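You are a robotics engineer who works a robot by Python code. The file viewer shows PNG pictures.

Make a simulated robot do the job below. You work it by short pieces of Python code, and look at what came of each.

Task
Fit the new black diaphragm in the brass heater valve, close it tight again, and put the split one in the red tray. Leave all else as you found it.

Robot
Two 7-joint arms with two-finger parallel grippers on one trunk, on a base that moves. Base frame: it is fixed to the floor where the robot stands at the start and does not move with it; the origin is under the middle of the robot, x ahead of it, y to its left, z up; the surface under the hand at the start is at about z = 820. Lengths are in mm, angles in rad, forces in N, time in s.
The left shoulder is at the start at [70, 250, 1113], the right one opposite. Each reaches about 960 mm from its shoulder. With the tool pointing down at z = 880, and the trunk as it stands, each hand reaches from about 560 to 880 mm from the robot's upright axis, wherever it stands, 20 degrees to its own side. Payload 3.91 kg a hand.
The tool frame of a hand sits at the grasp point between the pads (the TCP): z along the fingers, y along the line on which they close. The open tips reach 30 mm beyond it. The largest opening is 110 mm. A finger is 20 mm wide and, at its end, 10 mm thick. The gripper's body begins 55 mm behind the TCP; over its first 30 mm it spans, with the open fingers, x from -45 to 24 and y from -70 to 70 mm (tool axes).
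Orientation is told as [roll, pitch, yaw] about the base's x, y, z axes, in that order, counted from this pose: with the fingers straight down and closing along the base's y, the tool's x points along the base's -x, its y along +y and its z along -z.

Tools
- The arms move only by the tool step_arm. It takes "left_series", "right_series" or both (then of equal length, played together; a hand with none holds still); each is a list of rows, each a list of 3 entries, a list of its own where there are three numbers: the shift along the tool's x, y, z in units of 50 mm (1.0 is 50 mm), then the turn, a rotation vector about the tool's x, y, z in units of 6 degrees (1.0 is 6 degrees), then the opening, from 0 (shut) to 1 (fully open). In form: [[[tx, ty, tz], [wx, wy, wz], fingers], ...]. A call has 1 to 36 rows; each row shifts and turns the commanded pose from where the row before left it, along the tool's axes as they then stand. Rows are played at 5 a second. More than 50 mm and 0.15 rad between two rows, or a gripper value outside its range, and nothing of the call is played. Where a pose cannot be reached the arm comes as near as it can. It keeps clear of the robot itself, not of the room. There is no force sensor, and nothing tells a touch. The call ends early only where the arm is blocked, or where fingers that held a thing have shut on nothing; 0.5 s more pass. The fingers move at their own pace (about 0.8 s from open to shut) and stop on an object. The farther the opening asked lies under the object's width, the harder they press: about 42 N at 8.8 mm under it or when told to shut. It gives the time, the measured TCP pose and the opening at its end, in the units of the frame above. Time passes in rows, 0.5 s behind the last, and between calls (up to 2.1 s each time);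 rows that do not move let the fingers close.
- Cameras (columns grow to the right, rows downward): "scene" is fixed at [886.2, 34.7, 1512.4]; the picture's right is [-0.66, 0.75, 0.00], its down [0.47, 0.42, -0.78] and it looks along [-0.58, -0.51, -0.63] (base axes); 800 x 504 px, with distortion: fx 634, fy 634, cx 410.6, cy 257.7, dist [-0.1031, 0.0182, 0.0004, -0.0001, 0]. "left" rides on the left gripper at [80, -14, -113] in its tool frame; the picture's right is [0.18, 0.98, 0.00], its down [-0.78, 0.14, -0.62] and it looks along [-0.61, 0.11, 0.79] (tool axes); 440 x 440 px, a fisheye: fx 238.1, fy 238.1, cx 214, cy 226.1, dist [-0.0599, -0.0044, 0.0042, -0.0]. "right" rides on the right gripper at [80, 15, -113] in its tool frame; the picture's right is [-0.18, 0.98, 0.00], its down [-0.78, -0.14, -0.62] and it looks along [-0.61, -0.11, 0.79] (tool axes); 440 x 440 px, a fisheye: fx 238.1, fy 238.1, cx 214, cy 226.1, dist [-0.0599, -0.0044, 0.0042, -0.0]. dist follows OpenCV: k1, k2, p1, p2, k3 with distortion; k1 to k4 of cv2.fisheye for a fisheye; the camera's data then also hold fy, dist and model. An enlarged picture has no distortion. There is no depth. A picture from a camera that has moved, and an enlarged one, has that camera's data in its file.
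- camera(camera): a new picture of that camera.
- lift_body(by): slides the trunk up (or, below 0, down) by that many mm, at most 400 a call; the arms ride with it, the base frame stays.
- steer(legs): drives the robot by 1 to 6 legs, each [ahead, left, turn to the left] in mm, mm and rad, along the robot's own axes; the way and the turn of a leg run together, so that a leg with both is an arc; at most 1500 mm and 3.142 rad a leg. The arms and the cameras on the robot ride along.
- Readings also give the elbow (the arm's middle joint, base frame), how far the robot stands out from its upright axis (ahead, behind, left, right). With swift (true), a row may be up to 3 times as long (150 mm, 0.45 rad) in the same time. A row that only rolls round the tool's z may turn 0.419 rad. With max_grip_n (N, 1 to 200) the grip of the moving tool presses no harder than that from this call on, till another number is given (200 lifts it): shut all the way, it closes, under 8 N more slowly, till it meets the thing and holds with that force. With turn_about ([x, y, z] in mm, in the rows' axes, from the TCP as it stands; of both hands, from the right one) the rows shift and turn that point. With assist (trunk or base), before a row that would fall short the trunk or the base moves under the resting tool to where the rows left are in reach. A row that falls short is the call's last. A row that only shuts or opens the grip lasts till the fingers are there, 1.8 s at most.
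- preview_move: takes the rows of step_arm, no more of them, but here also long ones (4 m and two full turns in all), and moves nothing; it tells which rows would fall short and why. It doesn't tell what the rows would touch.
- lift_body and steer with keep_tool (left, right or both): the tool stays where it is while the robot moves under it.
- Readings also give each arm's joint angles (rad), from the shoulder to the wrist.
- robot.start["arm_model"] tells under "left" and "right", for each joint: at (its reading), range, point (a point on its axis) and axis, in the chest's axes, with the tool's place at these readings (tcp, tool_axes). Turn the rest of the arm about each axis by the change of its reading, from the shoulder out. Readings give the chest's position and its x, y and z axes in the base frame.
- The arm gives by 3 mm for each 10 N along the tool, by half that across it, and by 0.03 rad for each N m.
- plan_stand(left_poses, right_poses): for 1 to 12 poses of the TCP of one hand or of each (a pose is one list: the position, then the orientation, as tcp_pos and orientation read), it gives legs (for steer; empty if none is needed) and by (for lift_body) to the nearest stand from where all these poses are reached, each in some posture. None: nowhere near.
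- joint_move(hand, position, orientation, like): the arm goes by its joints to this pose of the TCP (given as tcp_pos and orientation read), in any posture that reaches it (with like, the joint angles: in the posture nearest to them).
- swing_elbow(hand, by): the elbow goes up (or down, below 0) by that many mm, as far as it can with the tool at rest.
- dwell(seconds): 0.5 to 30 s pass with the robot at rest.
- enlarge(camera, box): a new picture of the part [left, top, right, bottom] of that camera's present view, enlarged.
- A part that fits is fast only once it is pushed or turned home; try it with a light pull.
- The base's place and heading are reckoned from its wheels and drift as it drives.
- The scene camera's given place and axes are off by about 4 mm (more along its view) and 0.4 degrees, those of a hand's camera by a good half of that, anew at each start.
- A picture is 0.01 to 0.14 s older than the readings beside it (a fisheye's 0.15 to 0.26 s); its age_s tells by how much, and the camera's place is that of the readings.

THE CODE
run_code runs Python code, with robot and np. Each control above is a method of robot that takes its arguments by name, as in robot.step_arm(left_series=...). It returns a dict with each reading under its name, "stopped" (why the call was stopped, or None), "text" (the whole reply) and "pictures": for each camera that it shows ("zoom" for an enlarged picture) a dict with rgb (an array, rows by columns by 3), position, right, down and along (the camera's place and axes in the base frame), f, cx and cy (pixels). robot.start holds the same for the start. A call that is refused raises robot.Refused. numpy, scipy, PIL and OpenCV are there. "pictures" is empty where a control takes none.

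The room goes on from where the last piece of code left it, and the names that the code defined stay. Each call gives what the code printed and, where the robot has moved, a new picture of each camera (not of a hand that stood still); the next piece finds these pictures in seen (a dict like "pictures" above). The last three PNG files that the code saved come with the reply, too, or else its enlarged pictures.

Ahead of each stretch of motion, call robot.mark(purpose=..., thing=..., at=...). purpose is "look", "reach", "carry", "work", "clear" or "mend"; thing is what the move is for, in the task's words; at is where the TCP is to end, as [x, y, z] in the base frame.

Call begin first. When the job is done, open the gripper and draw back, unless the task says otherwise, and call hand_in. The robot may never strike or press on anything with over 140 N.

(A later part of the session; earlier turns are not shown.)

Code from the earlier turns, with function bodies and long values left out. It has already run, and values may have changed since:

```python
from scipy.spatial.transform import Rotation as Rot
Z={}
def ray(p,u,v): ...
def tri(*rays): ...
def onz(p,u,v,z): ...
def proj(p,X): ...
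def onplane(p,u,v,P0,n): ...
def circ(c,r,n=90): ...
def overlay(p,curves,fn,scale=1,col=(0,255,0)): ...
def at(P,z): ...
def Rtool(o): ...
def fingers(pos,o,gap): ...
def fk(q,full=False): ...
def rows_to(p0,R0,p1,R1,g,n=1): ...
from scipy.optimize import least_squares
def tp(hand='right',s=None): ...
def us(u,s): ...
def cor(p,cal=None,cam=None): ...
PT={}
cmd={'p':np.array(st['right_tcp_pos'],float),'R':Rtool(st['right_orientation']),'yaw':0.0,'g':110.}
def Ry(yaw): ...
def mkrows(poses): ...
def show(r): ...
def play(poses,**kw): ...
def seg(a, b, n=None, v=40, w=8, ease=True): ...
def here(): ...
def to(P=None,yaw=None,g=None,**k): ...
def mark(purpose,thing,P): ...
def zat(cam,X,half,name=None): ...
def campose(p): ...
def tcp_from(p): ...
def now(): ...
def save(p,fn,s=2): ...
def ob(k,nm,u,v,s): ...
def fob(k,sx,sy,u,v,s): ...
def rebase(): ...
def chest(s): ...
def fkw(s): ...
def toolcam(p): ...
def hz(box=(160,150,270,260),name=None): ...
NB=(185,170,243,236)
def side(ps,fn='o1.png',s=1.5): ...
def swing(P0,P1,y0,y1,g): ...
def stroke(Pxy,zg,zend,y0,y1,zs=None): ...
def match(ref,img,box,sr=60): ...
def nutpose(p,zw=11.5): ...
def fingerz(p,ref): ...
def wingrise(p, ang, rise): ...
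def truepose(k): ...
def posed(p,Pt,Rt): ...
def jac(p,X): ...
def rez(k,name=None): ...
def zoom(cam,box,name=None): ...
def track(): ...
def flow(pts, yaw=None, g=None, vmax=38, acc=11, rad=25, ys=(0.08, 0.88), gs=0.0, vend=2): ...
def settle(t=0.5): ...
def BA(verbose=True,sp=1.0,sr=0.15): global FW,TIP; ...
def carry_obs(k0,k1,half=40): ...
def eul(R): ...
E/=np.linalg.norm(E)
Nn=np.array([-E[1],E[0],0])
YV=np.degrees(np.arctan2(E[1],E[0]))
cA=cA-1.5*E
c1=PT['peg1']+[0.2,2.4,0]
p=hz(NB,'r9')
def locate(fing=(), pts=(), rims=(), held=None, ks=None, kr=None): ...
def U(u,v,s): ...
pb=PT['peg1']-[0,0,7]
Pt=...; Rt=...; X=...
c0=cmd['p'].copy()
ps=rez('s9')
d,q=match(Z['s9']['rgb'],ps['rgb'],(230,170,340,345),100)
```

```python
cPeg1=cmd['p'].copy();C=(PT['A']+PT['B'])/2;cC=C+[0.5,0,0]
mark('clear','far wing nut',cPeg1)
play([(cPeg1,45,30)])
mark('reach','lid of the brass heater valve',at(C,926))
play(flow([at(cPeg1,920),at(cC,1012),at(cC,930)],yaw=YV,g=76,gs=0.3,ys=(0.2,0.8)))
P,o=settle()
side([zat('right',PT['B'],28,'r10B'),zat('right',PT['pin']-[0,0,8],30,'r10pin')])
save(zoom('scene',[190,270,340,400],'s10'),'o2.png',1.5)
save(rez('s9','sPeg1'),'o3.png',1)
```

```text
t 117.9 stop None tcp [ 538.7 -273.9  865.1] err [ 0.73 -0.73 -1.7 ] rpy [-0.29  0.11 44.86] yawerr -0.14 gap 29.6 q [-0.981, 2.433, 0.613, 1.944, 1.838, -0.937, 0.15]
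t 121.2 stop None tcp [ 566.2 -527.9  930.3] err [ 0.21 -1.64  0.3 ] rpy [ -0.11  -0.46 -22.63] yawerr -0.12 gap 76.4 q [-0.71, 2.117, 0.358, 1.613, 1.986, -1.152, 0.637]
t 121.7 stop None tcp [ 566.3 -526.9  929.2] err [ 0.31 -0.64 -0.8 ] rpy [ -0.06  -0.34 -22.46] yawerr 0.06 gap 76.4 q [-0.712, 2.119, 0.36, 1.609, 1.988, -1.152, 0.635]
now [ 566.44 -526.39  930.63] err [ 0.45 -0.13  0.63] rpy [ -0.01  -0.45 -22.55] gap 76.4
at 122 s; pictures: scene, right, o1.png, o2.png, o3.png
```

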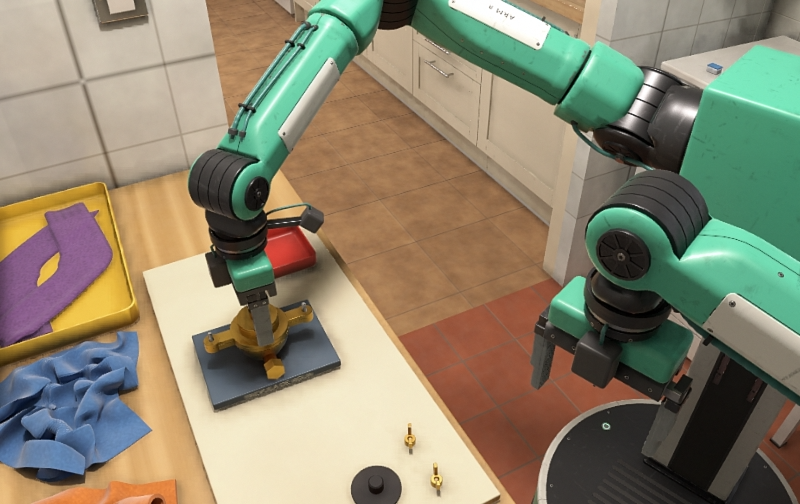

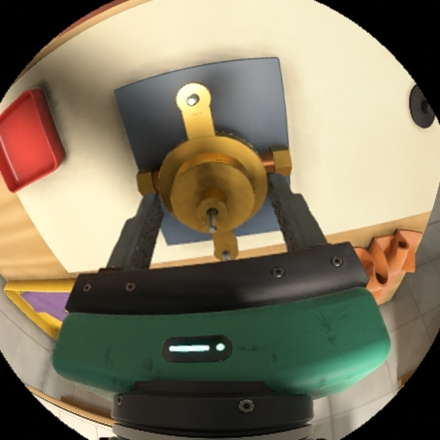

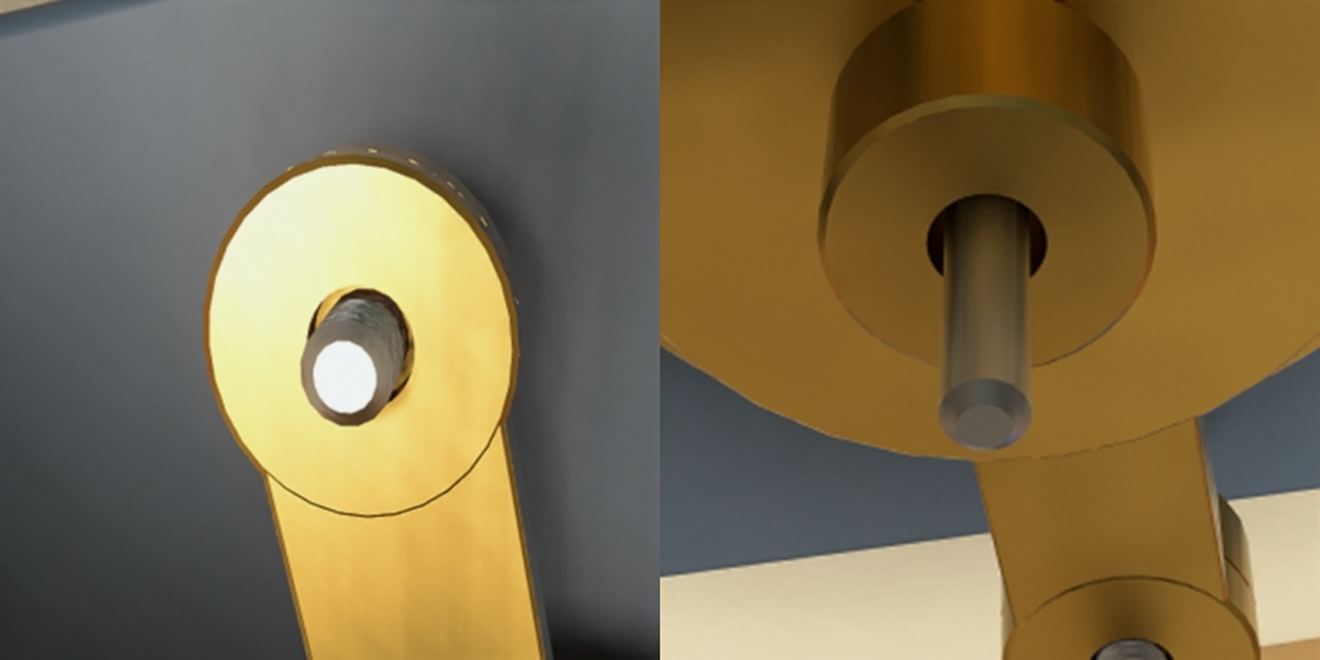

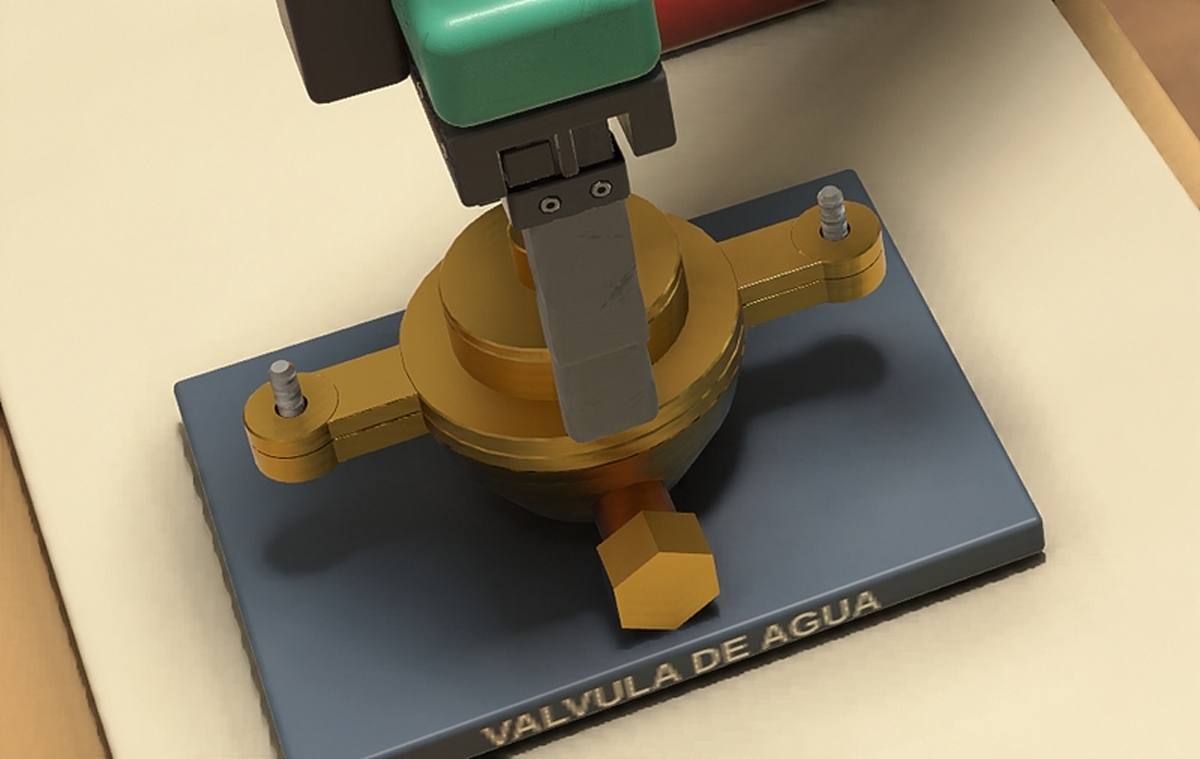

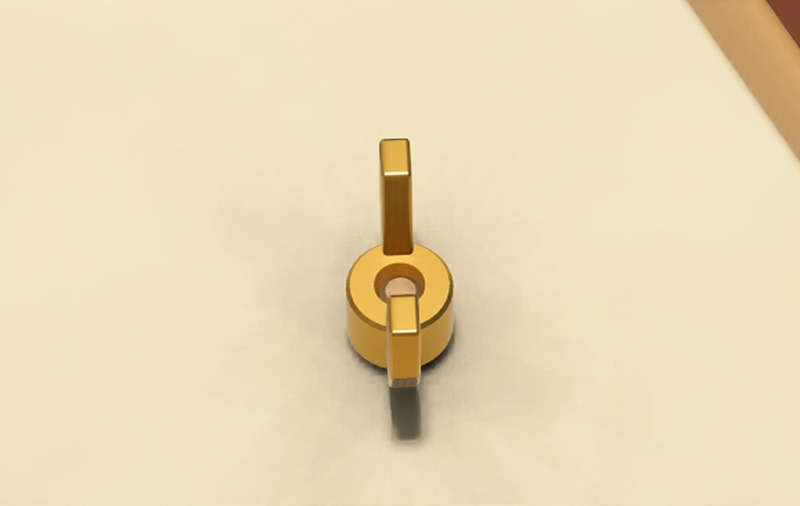

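```python
p=zat('right',PT['A']-[0,0,8],22,'r10A');save(p,'o1.png',1.5)
Pt,Rt,_=locate(pts=[('r10B',PT['B'],*U(345,377,1.5)),('r10pin',PT['pin'],*U(984-660,424,1.5)),('r10pin',PT['boss'],*U(987-660,243,1.5))],kr='r10B')
print(Rt.T@(C-Pt),C-Pt)
```

```text
hand [ 566.2  -526.11  931.23] [  0.01  -0.45 -22.59] minus cmd [0.21 0.15 1.23] cost 0.4 sd [0.14 0.13 0.29] held in tool []
[ 0.8  -0.42 25.12] [ -0.71  -0.15 -25.13]
at 122 s; pictures: o1.png
```

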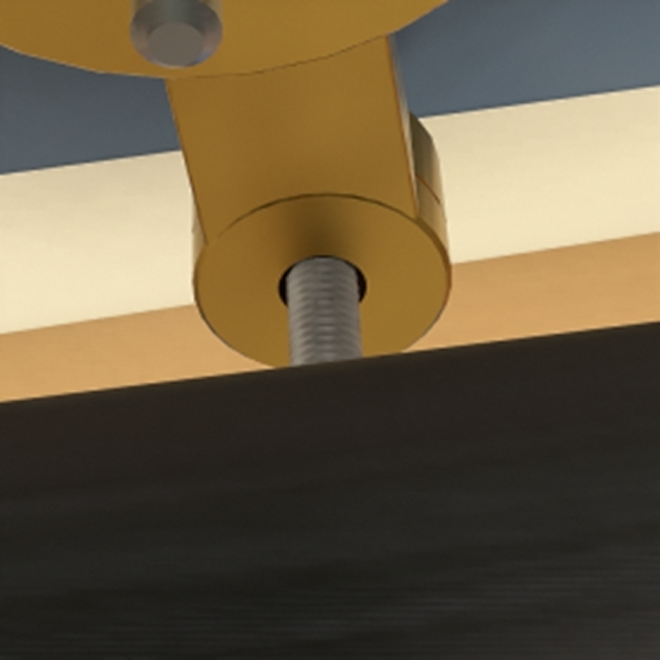

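```python
cC=cmd['p']+[-.6,-.1,0]
play([(at(cC,926.5),YV,76),(at(cC,925.5),YV,76),(at(cC,925.5),YV,0)])
settle();LID0={k:rez(k,k+'_grip') for k in('r10B','r10pin','r10A','s10')}
LP=C+130*Nn+3*E
mark('carry','lid of the brass heater valve',at(LP,871))
play([(at(cC,z),YV,0) for z in(927.5,931,936,942,948)])
settle()
side([rez('r10B'),rez('r10pin')]);save(rez('s10'),'o2.png',1.5)
```

```text
t 123.2 stop None tcp [ 566.  -528.1  925.6] err [ 0.61 -1.74  0.1 ] rpy [ -0.11  -0.17 -22.63] yawerr -0.12 gap 55.7 q [-0.723, 2.117, 0.36, 1.609, 1.986, -1.145, 0.635]
t 123.7 stop None tcp [ 566.4 -528.2  925.6] err [ 1.01 -1.84  0.1 ] rpy [ -0.11  -0.17 -22.63] yawerr -0.12 gap 55.7 q [-0.724, 2.119, 0.36, 1.607, 1.988, -1.145, 0.634]
now [ 566.08 -527.52  925.95] err [ 0.7  -1.16  0.45] rpy [  0.04  -0.26 -22.61] gap 55.7
t 125.0 stop None tcp [ 566.2 -528.1  946.9] err [ 0.81 -1.74 -1.1 ] rpy [ -0.06  -0.17 -22.63] yawerr -0.12 gap 55.7 q [-0.679, 2.117, 0.363, 1.607, 1.998, -1.19, 0.628]
t 125.5 stop None tcp [ 565.4 -528.5  947.8] err [ 0.01 -2.14 -0.2 ] rpy [ -0.11  -0.17 -22.63] yawerr -0.12 gap 55.7 q [-0.677, 2.115, 0.361, 1.609, 1.997, -1.19, 0.63]
now [ 565.83 -528.24  947.62] err [ 0.44 -1.88 -0.38] rpy [  0.02  -0.16 -22.56] gap 55.7
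at 126 s; pictures: scene, right, o1.png, o2.png
```

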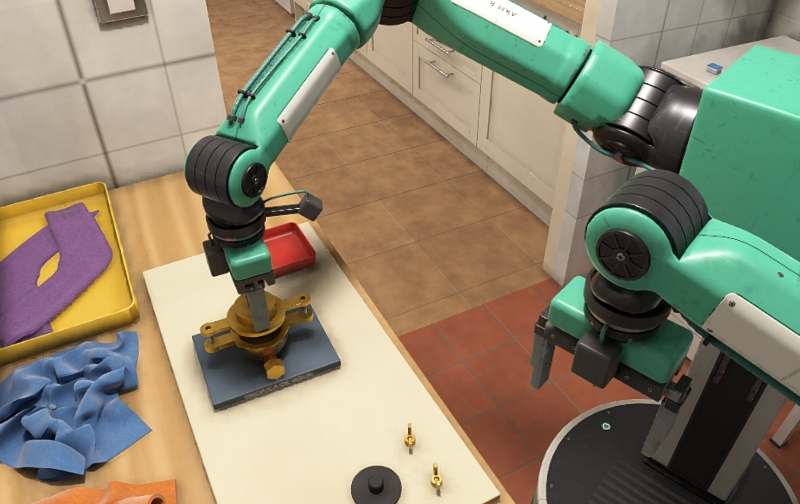

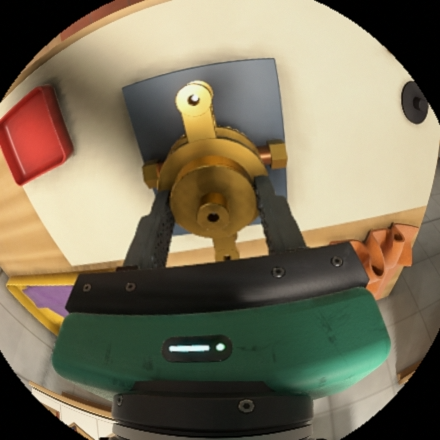

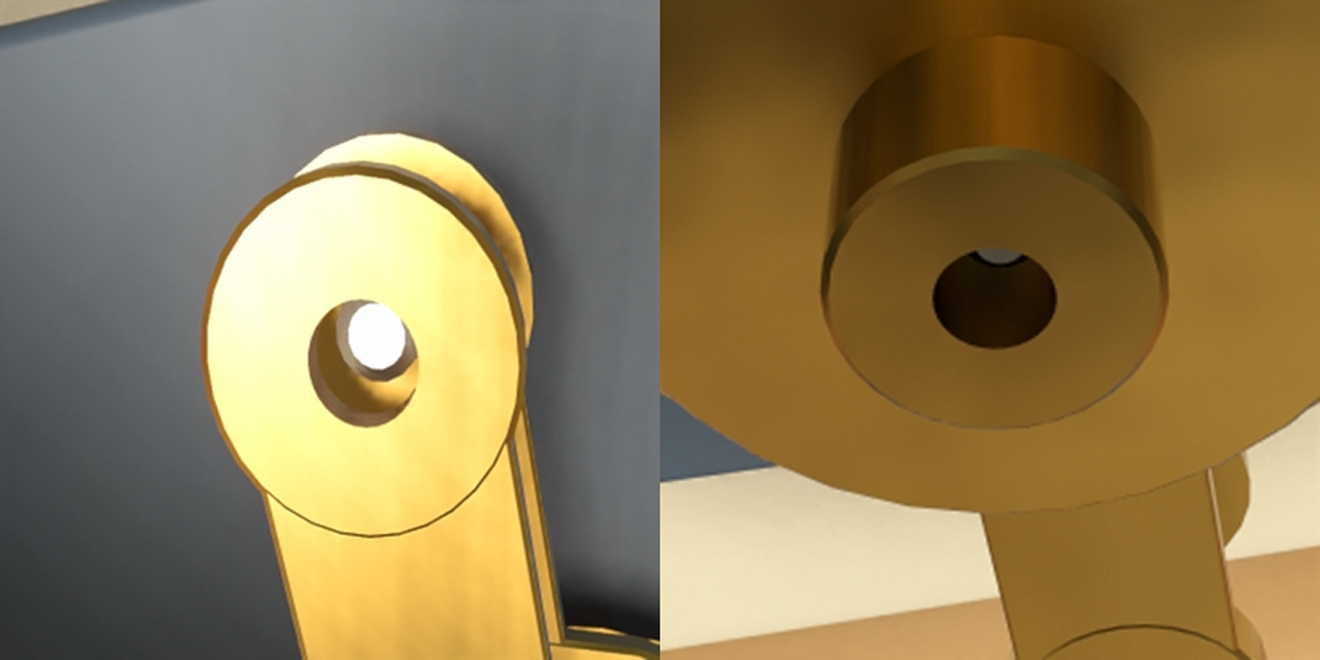

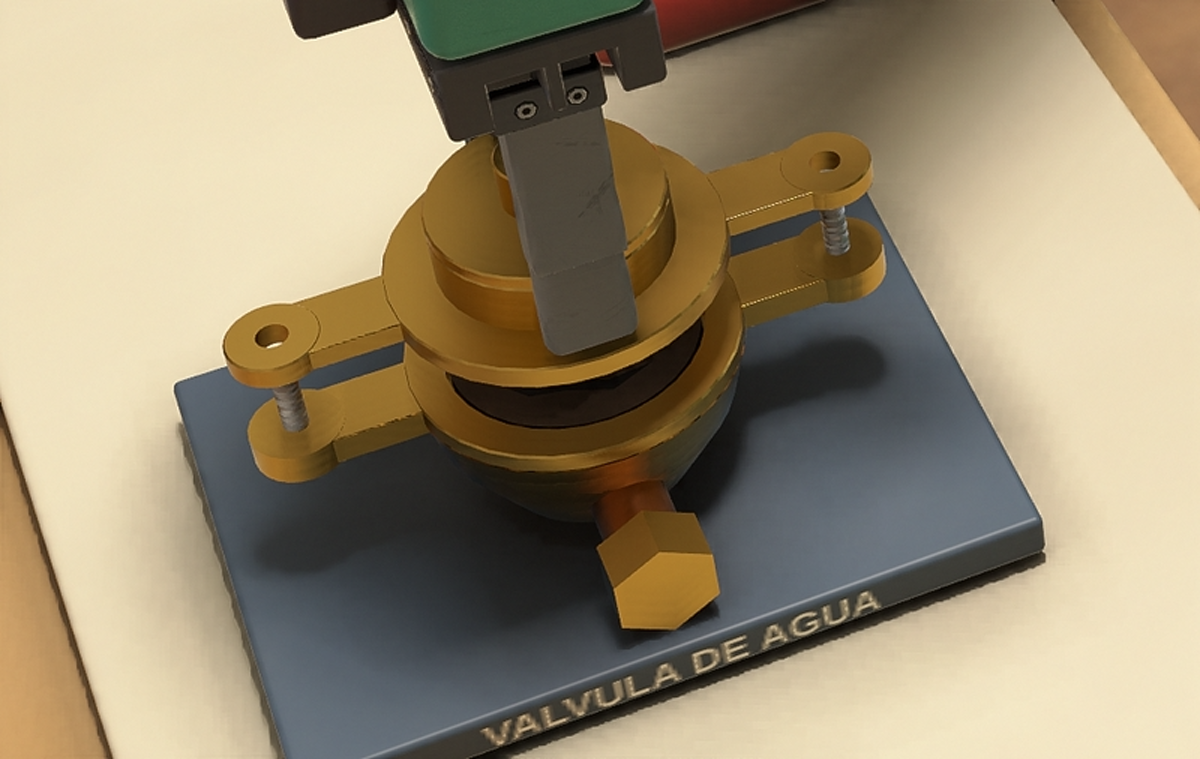

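```python
LID1={k:rez(k,k+'_hov') for k in('r10B','r10pin','r10A','s10')}
zoom('scene',[180,305,240,360],'sA_hov');zoom('scene',[272,280,335,330],'sB_hov')
play([(at(cC,z),YV,0) for z in(953,960,970)]+flow([at(cC,1018),at(LP,1008),at(LP,870.5)],rad=22,vmax=30,vend=1)[2:])
P,o=settle()
save(zoom('scene',[190,270,340,400],'s11'),'o1.png',1.5);save(zat('scene',at(LP,840),55),'o2.png',1.5)
```

```text
t 129.0 stop None tcp [ 618.2 -408.1  869.6] err [ 0.16 -0.78 -0.9 ] rpy [ -0.11  -0.17 -22.63] yawerr -0.12 gap 55.7 q [-0.977, 2.374, 0.483, 1.59, 2.054, -0.97, 0.833]
t 129.5 stop None tcp [ 618.2 -408.2  869.6] err [ 0.16 -0.88 -0.9 ] rpy [ -0.11  -0.17 -22.63] yawerr -0.12 gap 55.7 q [-0.977, 2.374, 0.483, 1.59, 2.054, -0.97, 0.831]
now [ 617.63 -408.74  870.6 ] err [-0.41 -1.42  0.1 ] rpy [ -0.    -0.21 -22.66] gap 55.7
at 130 s; pictures: scene, right, o1.png, o2.png
```

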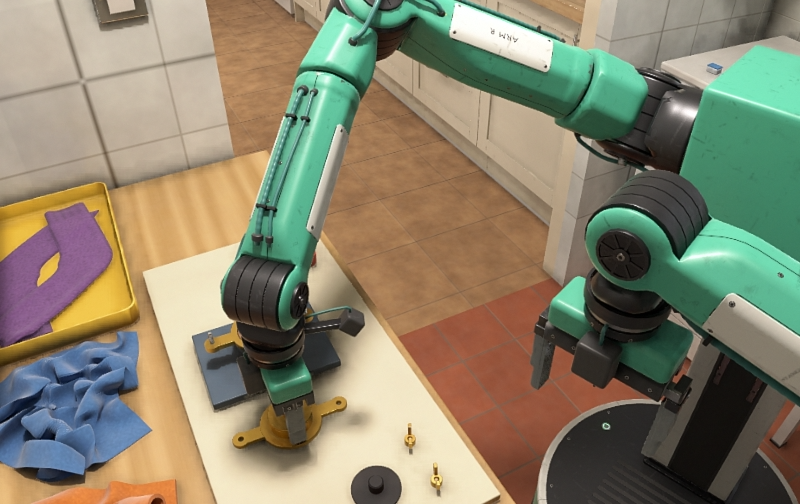

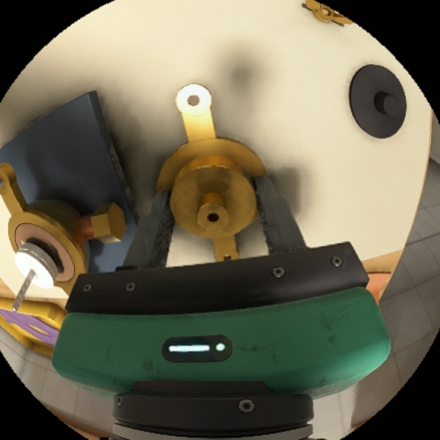

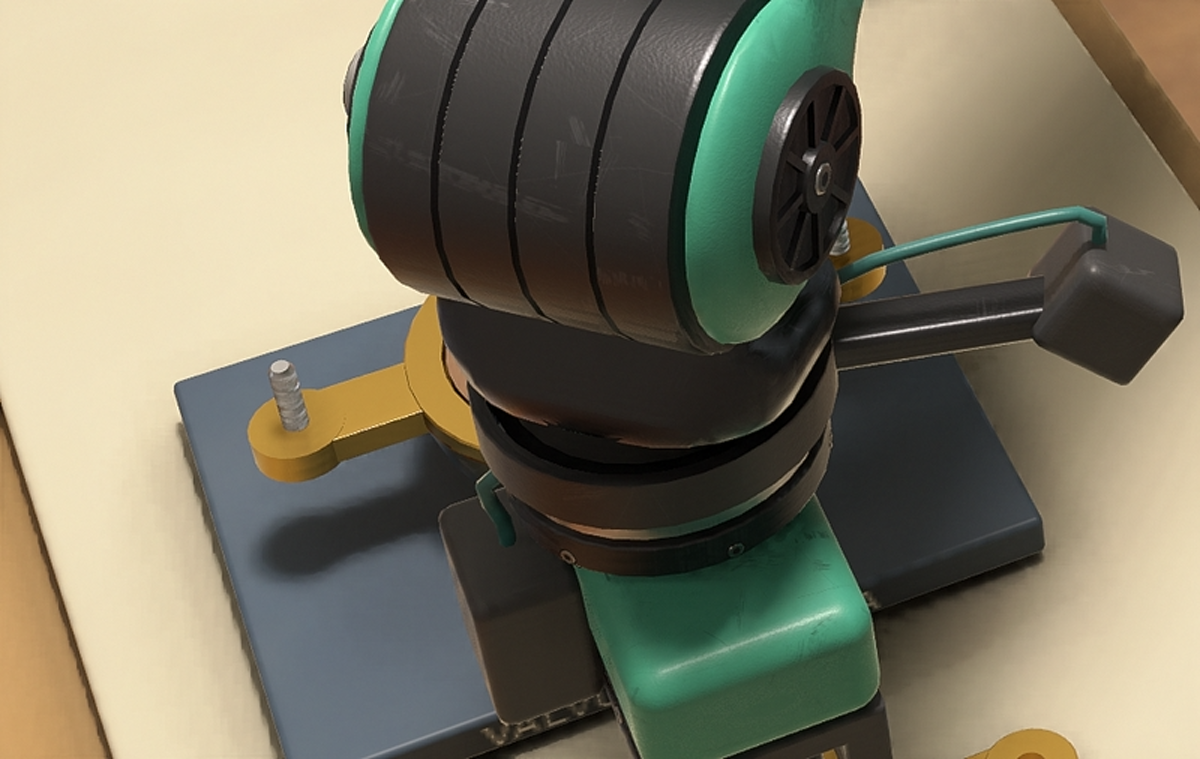

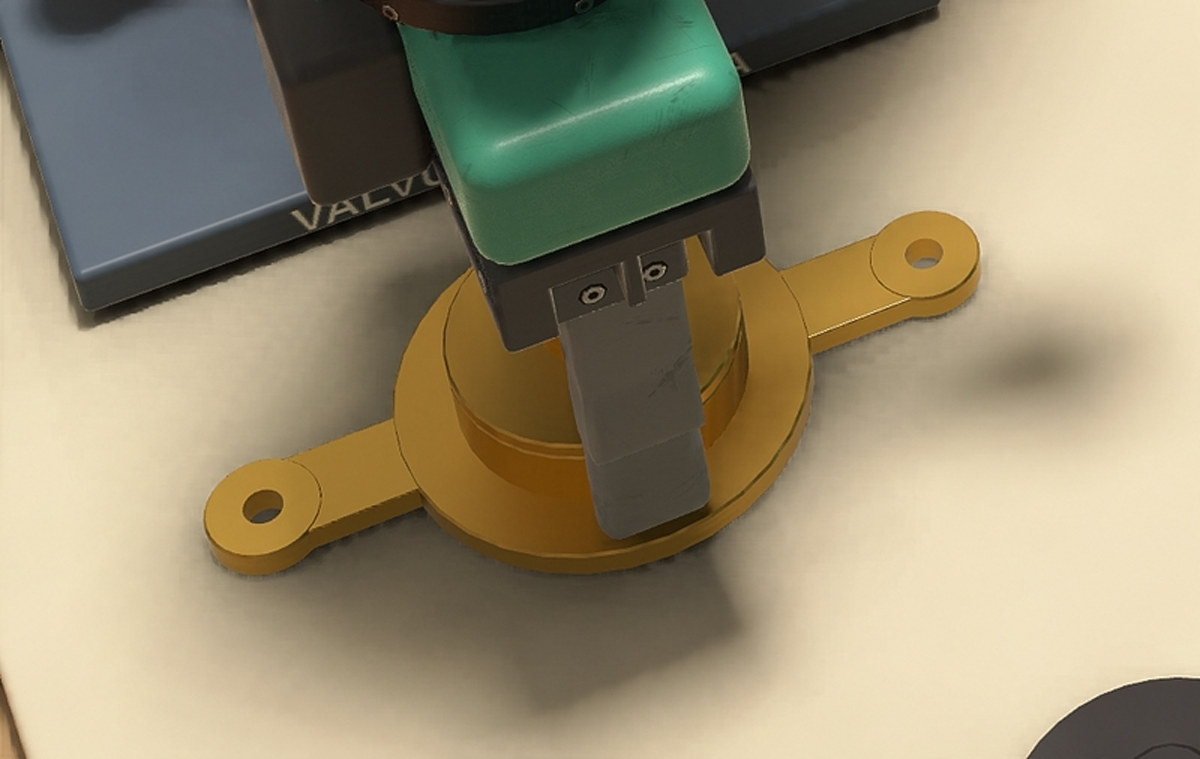

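```python
save(zoom('right',[12,215,85,310],'r11V'),'o1.png',2.5)
LID2={k:rez(k,k+'_down') for k in('r10B','r10pin','r10A')};zat('scene',at(LP,840),55,'sLid')
side([LID0['r10B'],LID1['r10B'],LID2['r10B']],'o2.png',1)
save(zat('right',PT['knob']-[0,0,10],40,'r11k'),'o3.png',2)
```

```text
at 130 s; pictures: o1.png, o2.png, o3.png
```

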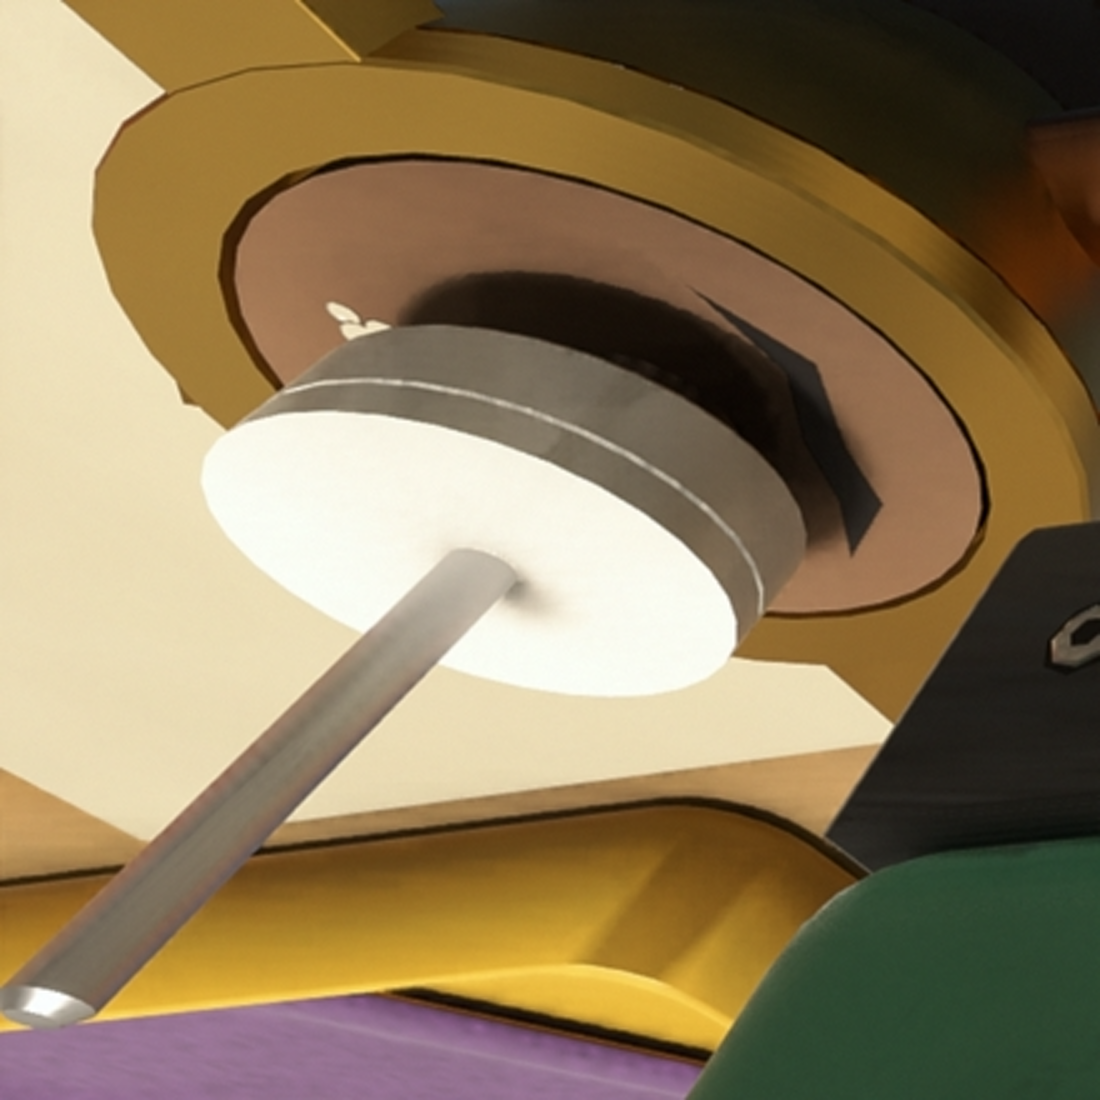

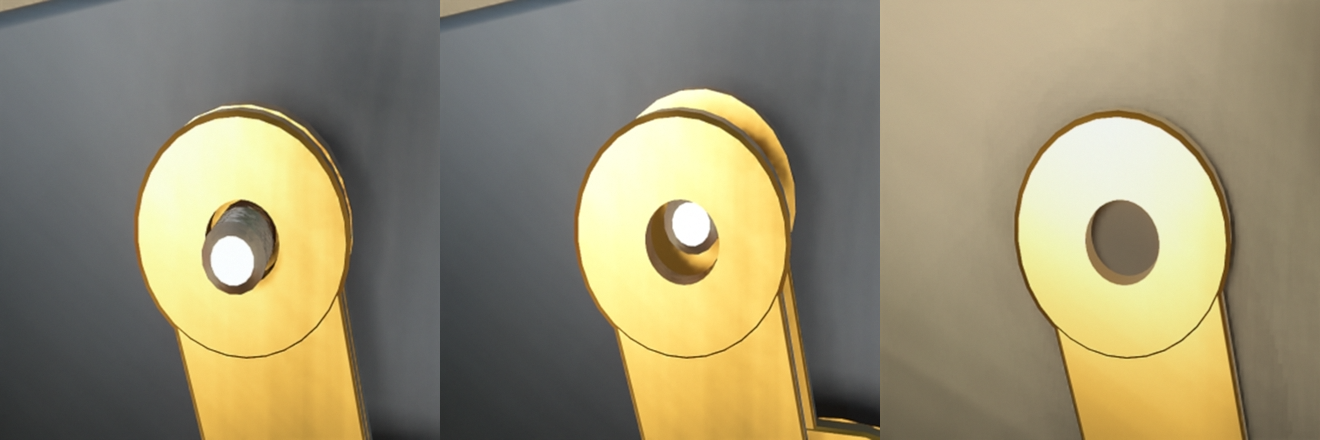

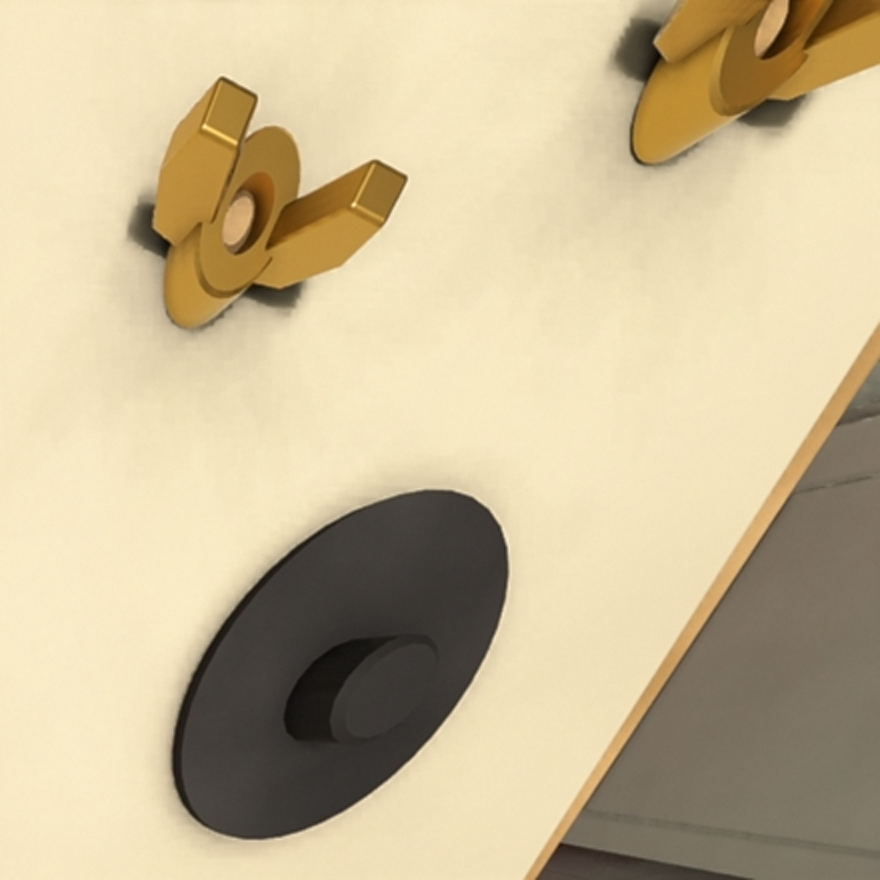

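```python
cLid=cmd['p'].copy()
Pt,Rt,_=locate(pts=[('r11V',PT['pin'],*U(40,1015,2.5)),('r11k',PT['knob'],*U(391,690,2)),('r11k',PT['peg1'],*U(240,219,2))],kr='r11V');print('lid bottom',Pt[2]-38.7)
q=posed(Z['r11V'],Pt,Rt)
def fitcirc(q,uvs,c=None,z=None,r=None,x0=None):
    # horizontal circle through picture points; centre xy, height or radius may be fixed
    def un(x):return (c if c is not None else x[:2]),(z if z is not None else x[2]),(r if r is not None else x[3])
    def res(x):
        cc,zz,rr=un(x);return [np.linalg.norm(onz(q,u,v,zz)[:2]-cc[:2])-rr for u,v in uvs]
    s=least_squares(res,x0 if x0 is not None else [C[0],C[1],900,20]);return un(s.x),np.round(s.fun,2)
for nm,uv in dict(top=[(202,482),(330,410),(560,466),(736,635),(620,697),(300,594)],bot=[(420,324),(620,370),(760,463),(806,540)],dia=[(234,270),(410,161),(700,226),(900,362),(981,505),(830,613)],seat=[(218,270),(410,153),(989,505),(830,618)],flange=[(92,205),(300,62),(1088,520),(780,663)]).items():
    print(nm,fitcirc(q,[U(u,v,2.5) for u,v in uv],c=C))
```

```text
hand [ 618.63 -408.79  870.88] [ -0.01  -0.16 -22.57] minus cmd [ 0.59 -1.47  0.38] cost 0.7 sd [0.08 0.24 0.13] held in tool []
lid bottom 832.1845818632686
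top ((array([ 565.49, -526.26,  906.11]), np.float64(904.4877321258649), np.float64(18.89554343395782)), array([ 0.21,  0.16,  0.01, -0.33,  0.11, -0.16]))
bot ((array([ 565.49, -526.26,  906.11]), np.float64(895.4859316224109), np.float64(19.057170725072687)), array([ 0.42,  0.17, -0.36, -0.22]))
dia ((array([ 565.49, -526.26,  906.11]), np.float64(887.7654038665946), np.float64(29.820796186812398)), array([ 0.03,  0.28,  0.33, -0.49, -0.11, -0.04]))
seat ((array([ 565.49, -526.26,  906.11]), np.float64(887.7764809511376), np.float64(30.714377809883395)), array([ 0.21,  0.2 , -0.28, -0.13]))
flange ((array([ 565.49, -526.26,  906.11]), np.float64(887.5426306160723), np.float64(39.45866416221327)), array([ 0.04,  0.09, -0.11, -0.02]))
at 130 s; pictures: none, as the robot has not moved
```

```python
mark('clear','lid of the brass heater valve',cLid)
play([(cLid,YV,72)])
mark('reach','push plate in the valve',at(C,926.7))
cC=cC+[0,0.6,0]
w=flow([at(cLid,1000),at(cC,1012),at(cC,928)],g=56,gs=0.3,rad=30)
play(w);P,o=settle()
side([zat('right',PT['B'],28,'r12B'),zoom('right',[165,150,265,245],'r12')])
save(rez('s10'),'o2.png',1.5)
```

```text
t 130.1 stop None tcp [ 619.9 -408.9  870.8] err [ 1.86 -1.58  0.3 ] rpy [ -0.11  -0.06 -22.63] yawerr -0.12 gap 71.9 q [-0.981, 2.374, 0.485, 1.587, 2.058, -0.972, 0.827]
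t 133.1 stop None tcp [ 565.7 -528.5  927.4] err [ 0.31 -2.74 -0.6 ] rpy [ -0.06  -0.06 -22.63] yawerr -0.12 gap 55.8 q [-0.726, 2.107, 0.379, 1.609, 1.977, -1.162, 0.639]
t 133.6 stop None tcp [ 565.7 -528.2  927.5] err [ 0.31 -2.44 -0.5 ] rpy [ -0.06  -0.06 -22.63] yawerr -0.12 gap 55.8 q [-0.726, 2.107, 0.379, 1.609, 1.977, -1.162, 0.639]
now [ 566.32 -525.9   928.68] err [ 0.93 -0.14  0.68] rpy [  0.17  -0.16 -22.59] gap 55.8
at 134 s; pictures: scene, right, o1.png, o2.png
```

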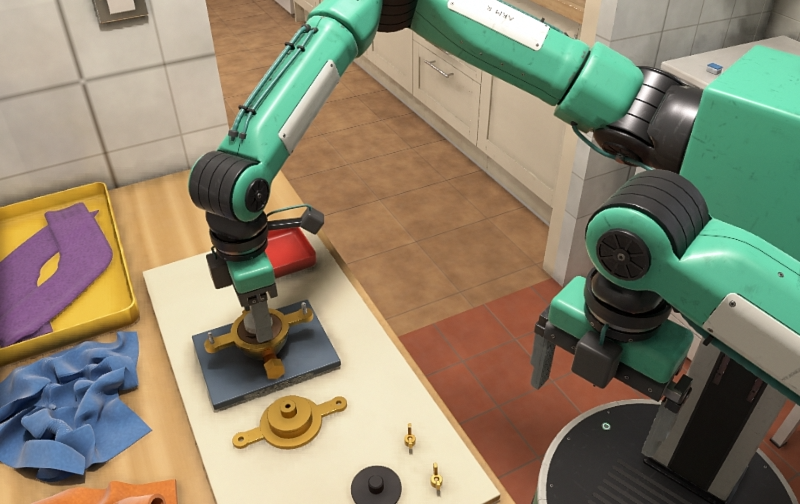

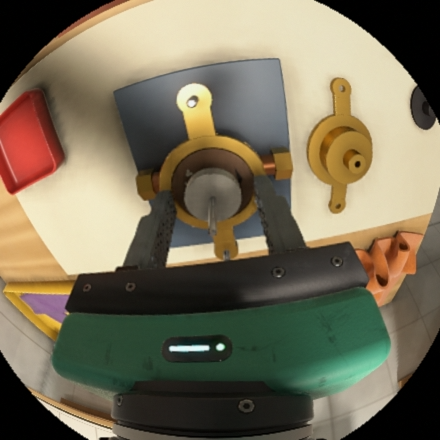

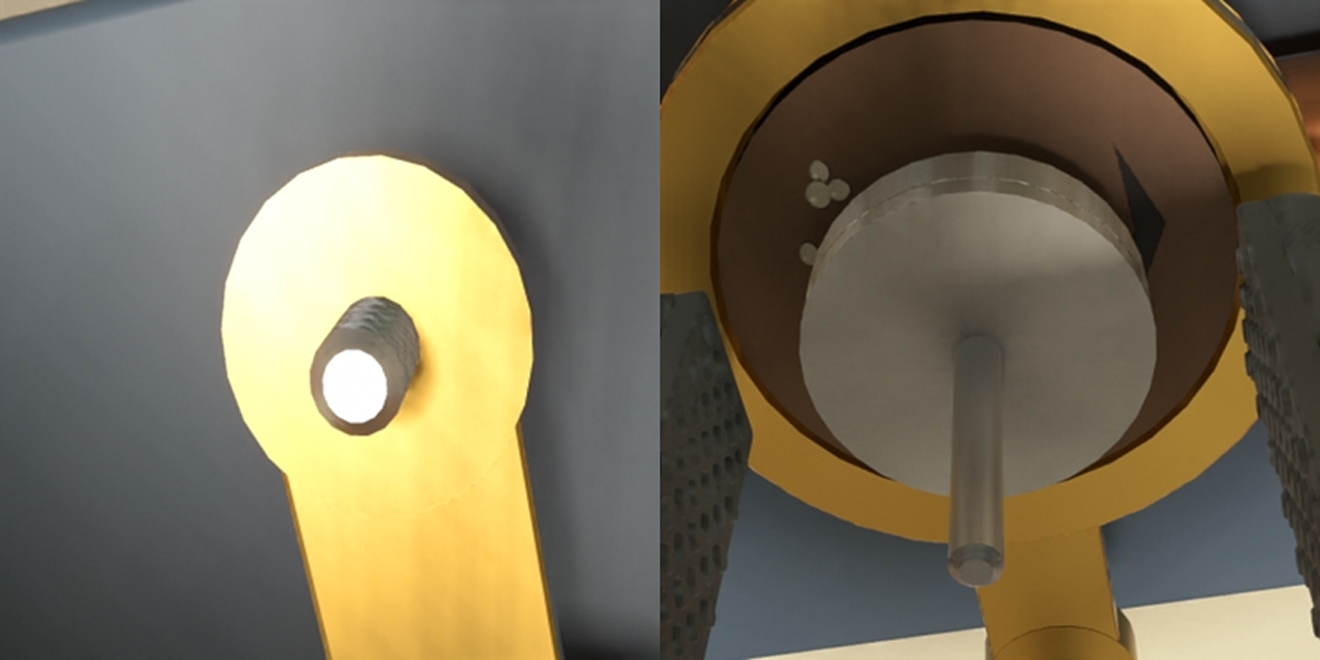

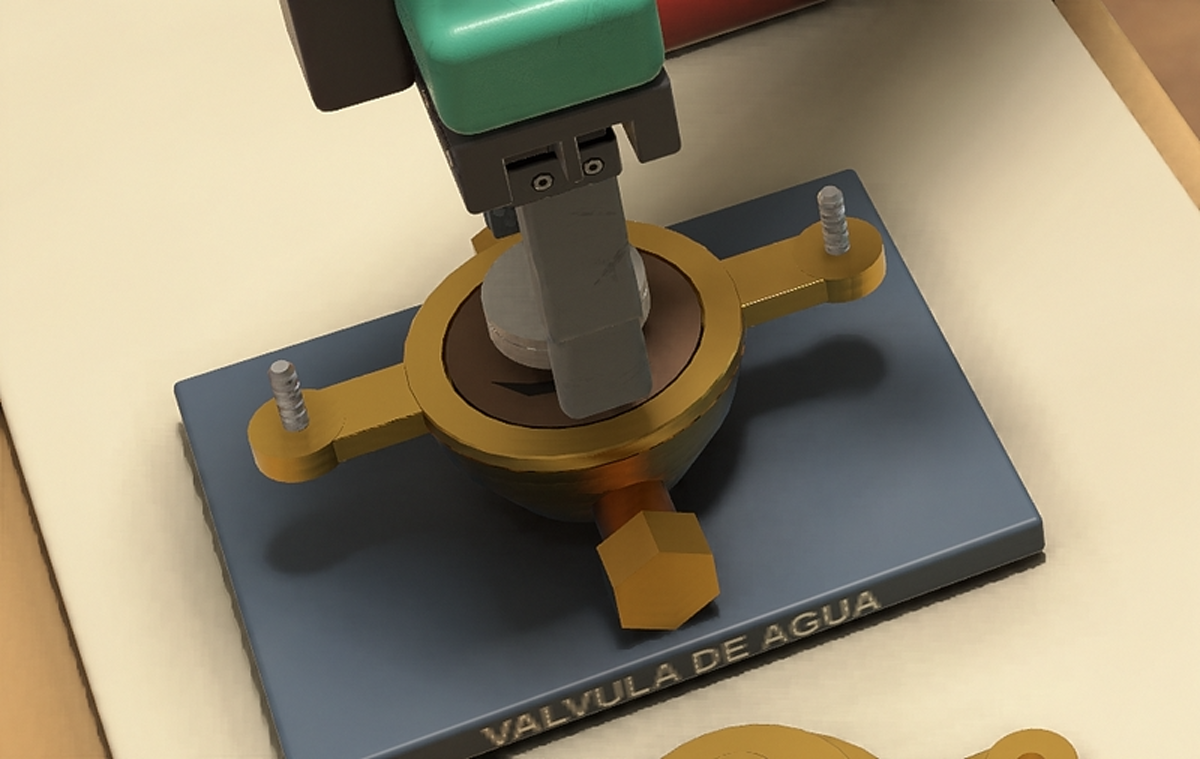

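```python
Pt,Rt,_=locate(pts=[('r12B',PT['B'],*U(355,386,1.5)),('r12',PT['pin'],*U(976-660,572,1.5))],kr='r12B');print(C-Pt)
d=np.clip(at(C,926.7)-Pt,-3,3);cP=cmd['p']+d
play([(cP,YV,56),(cP,YV,56),(cP,YV,0)]);settle()
PL0={k:rez(k,k+'_pgrip') for k in('r12B','r12','s10')}
PP=C-128*E+100*Nn
mark('carry','push plate',at(PP,863))
play([(at(cP,cP[2]+z),YV,0) for z in(2,6,12)]);settle()
PL1={k:rez(k,k+'_phov') for k in('r12B','r12','s10')}
side([PL0['r12'],PL1['r12']]);save(zoom('scene',[215,290,305,370],'sC_phov'),'o2.png',1.5)
```

```text
hand [ 565.53 -526.    928.17] [  0.17  -0.17 -22.61] minus cmd [ 0.15 -0.24  0.17] cost 0.3 sd [0.14 0.15 0.33] held in tool []
[ -0.05  -0.26 -22.06]
t 135.0 stop None tcp [ 564.6 -528.   926.3] err [-0.74 -1.98 -0.23] rpy [ -0.11  -0.34 -22.52] yawerr -0.0 gap 37.1 q [-0.723, 2.105, 0.375, 1.614, 1.97, -1.157, 0.642]
t 135.5 stop None tcp [ 564.6 -528.1  926.3] err [-0.74 -2.08 -0.23] rpy [ -0.11  -0.34 -22.52] yawerr -0.0 gap 37.1 q [-0.723, 2.105, 0.375, 1.614, 1.97, -1.157, 0.642]
now [ 565.63 -527.64  927.44] err [ 0.28 -1.62  0.91] rpy [  0.05  -0.4  -22.63] gap 37.1
t 136.4 stop None tcp [ 566.3 -526.9  938.6] err [ 0.96 -0.88  0.07] rpy [ -0.11  -0.34 -22.52] yawerr -0.0 gap 37.1 q [-0.705, 2.107, 0.379, 1.611, 1.977, -1.178, 0.641]
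t 136.9 stop None tcp [ 566.5 -526.8  938.4] err [ 1.16 -0.78 -0.13] rpy [ -0.11  -0.34 -22.52] yawerr -0.0 gap 37.1 q [-0.705, 2.108, 0.379, 1.611, 1.977, -1.178, 0.641]
now [ 565.63 -526.42  937.9 ] err [ 0.29 -0.39 -0.64] rpy [  0.08  -0.37 -22.6 ] gap 37.1
at 137 s; pictures: scene, right, o1.png, o2.png
```

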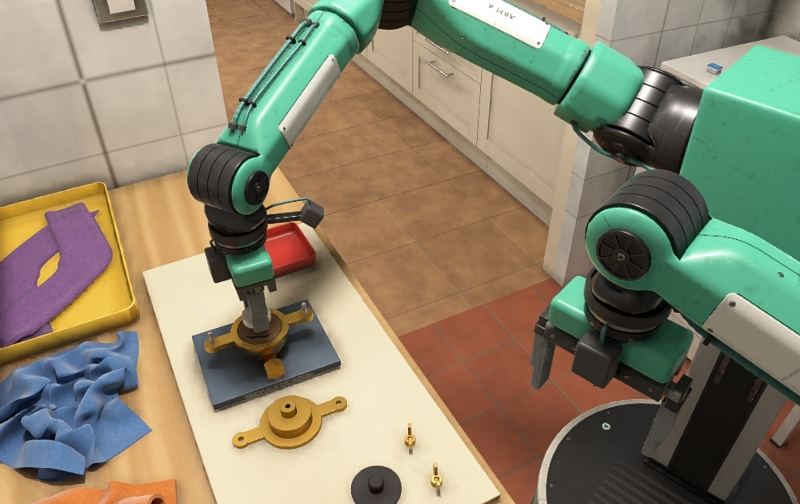

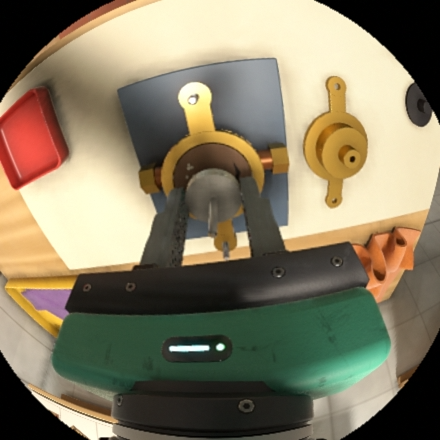

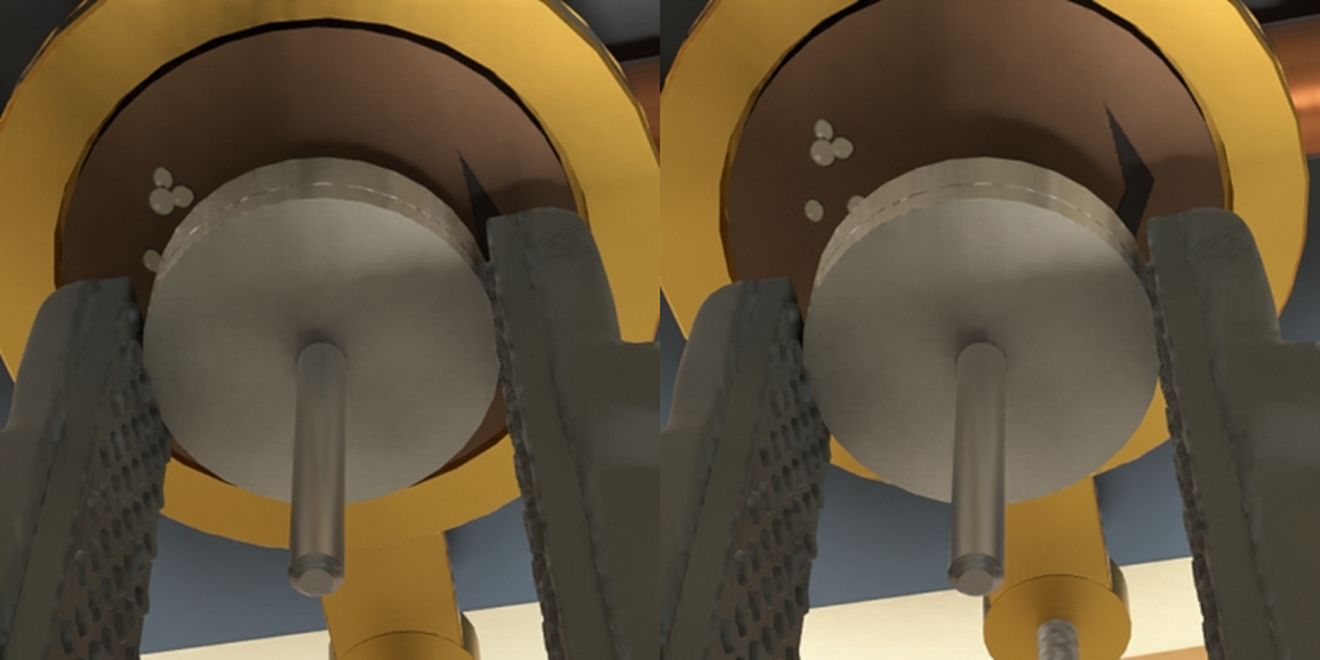

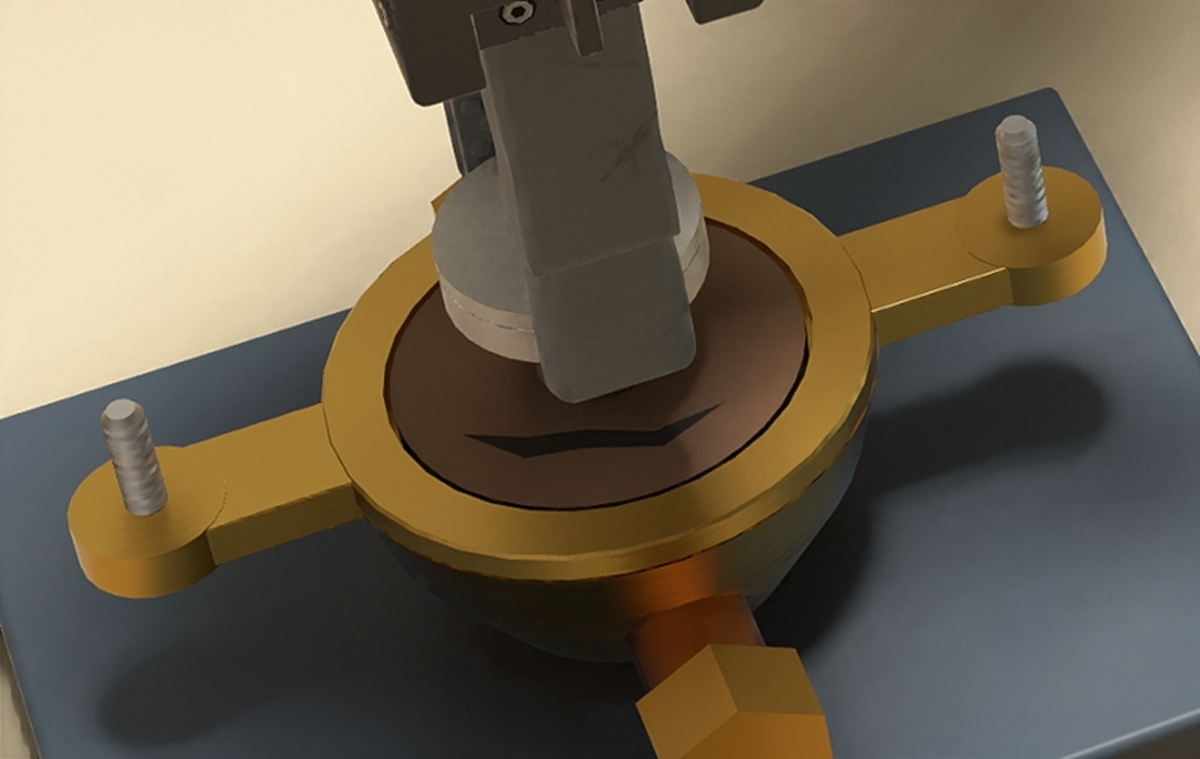

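```python
play(flow([at(cP,972),at(PP,935),at(PP,863.2)],vmax=34,vend=1)+[(at(PP,863.2),YV,0),(at(PP,863.2),YV,54)]);cPl=cmd['p'].copy()
PL2=rez('r12','r12_pdown')
mark('reach','split diaphragm',at(C,920.5))
play(flow([at(PP,965),at(cP,985),at(cP,922)],g=36,gs=0.4));P,o=settle()
side([PL2,rez('r12','r13'),rez('r12B','r13B')],s=1.3)
save(zoom('scene',[215,290,305,370],'s13'),'o2.png',1.5)
```

```text
t 140.0 stop None tcp [ 485.7 -385.   862.3] err [ 0.16 -0.13 -0.9 ] rpy [ -0.17  -0.17 -22.52] yawerr -0.0 gap 53.7 q [-0.752, 2.206, 0.321, 2.046, 1.782, -0.915, 1.14]
t 143.0 stop None tcp [ 566.5 -526.1  922.7] err [ 1.16 -0.08  0.7 ] rpy [ -0.11  -0.17 -22.52] yawerr -0.0 gap 35.9 q [-0.728, 2.119, 0.361, 1.611, 1.984, -1.141, 0.639]
t 143.5 stop None tcp [ 566.5 -526.   922.9] err [1.16 0.02 0.9 ] rpy [ -0.06  -0.23 -22.57] yawerr -0.06 gap 35.9 q [-0.726, 2.117, 0.361, 1.611, 1.984, -1.141, 0.639]
now [ 566.1  -526.36  922.25] err [ 0.75 -0.33  0.25] rpy [  0.02  -0.18 -22.66] gap 35.9
at 144 s; pictures: scene, right, o1.png, o2.png
```

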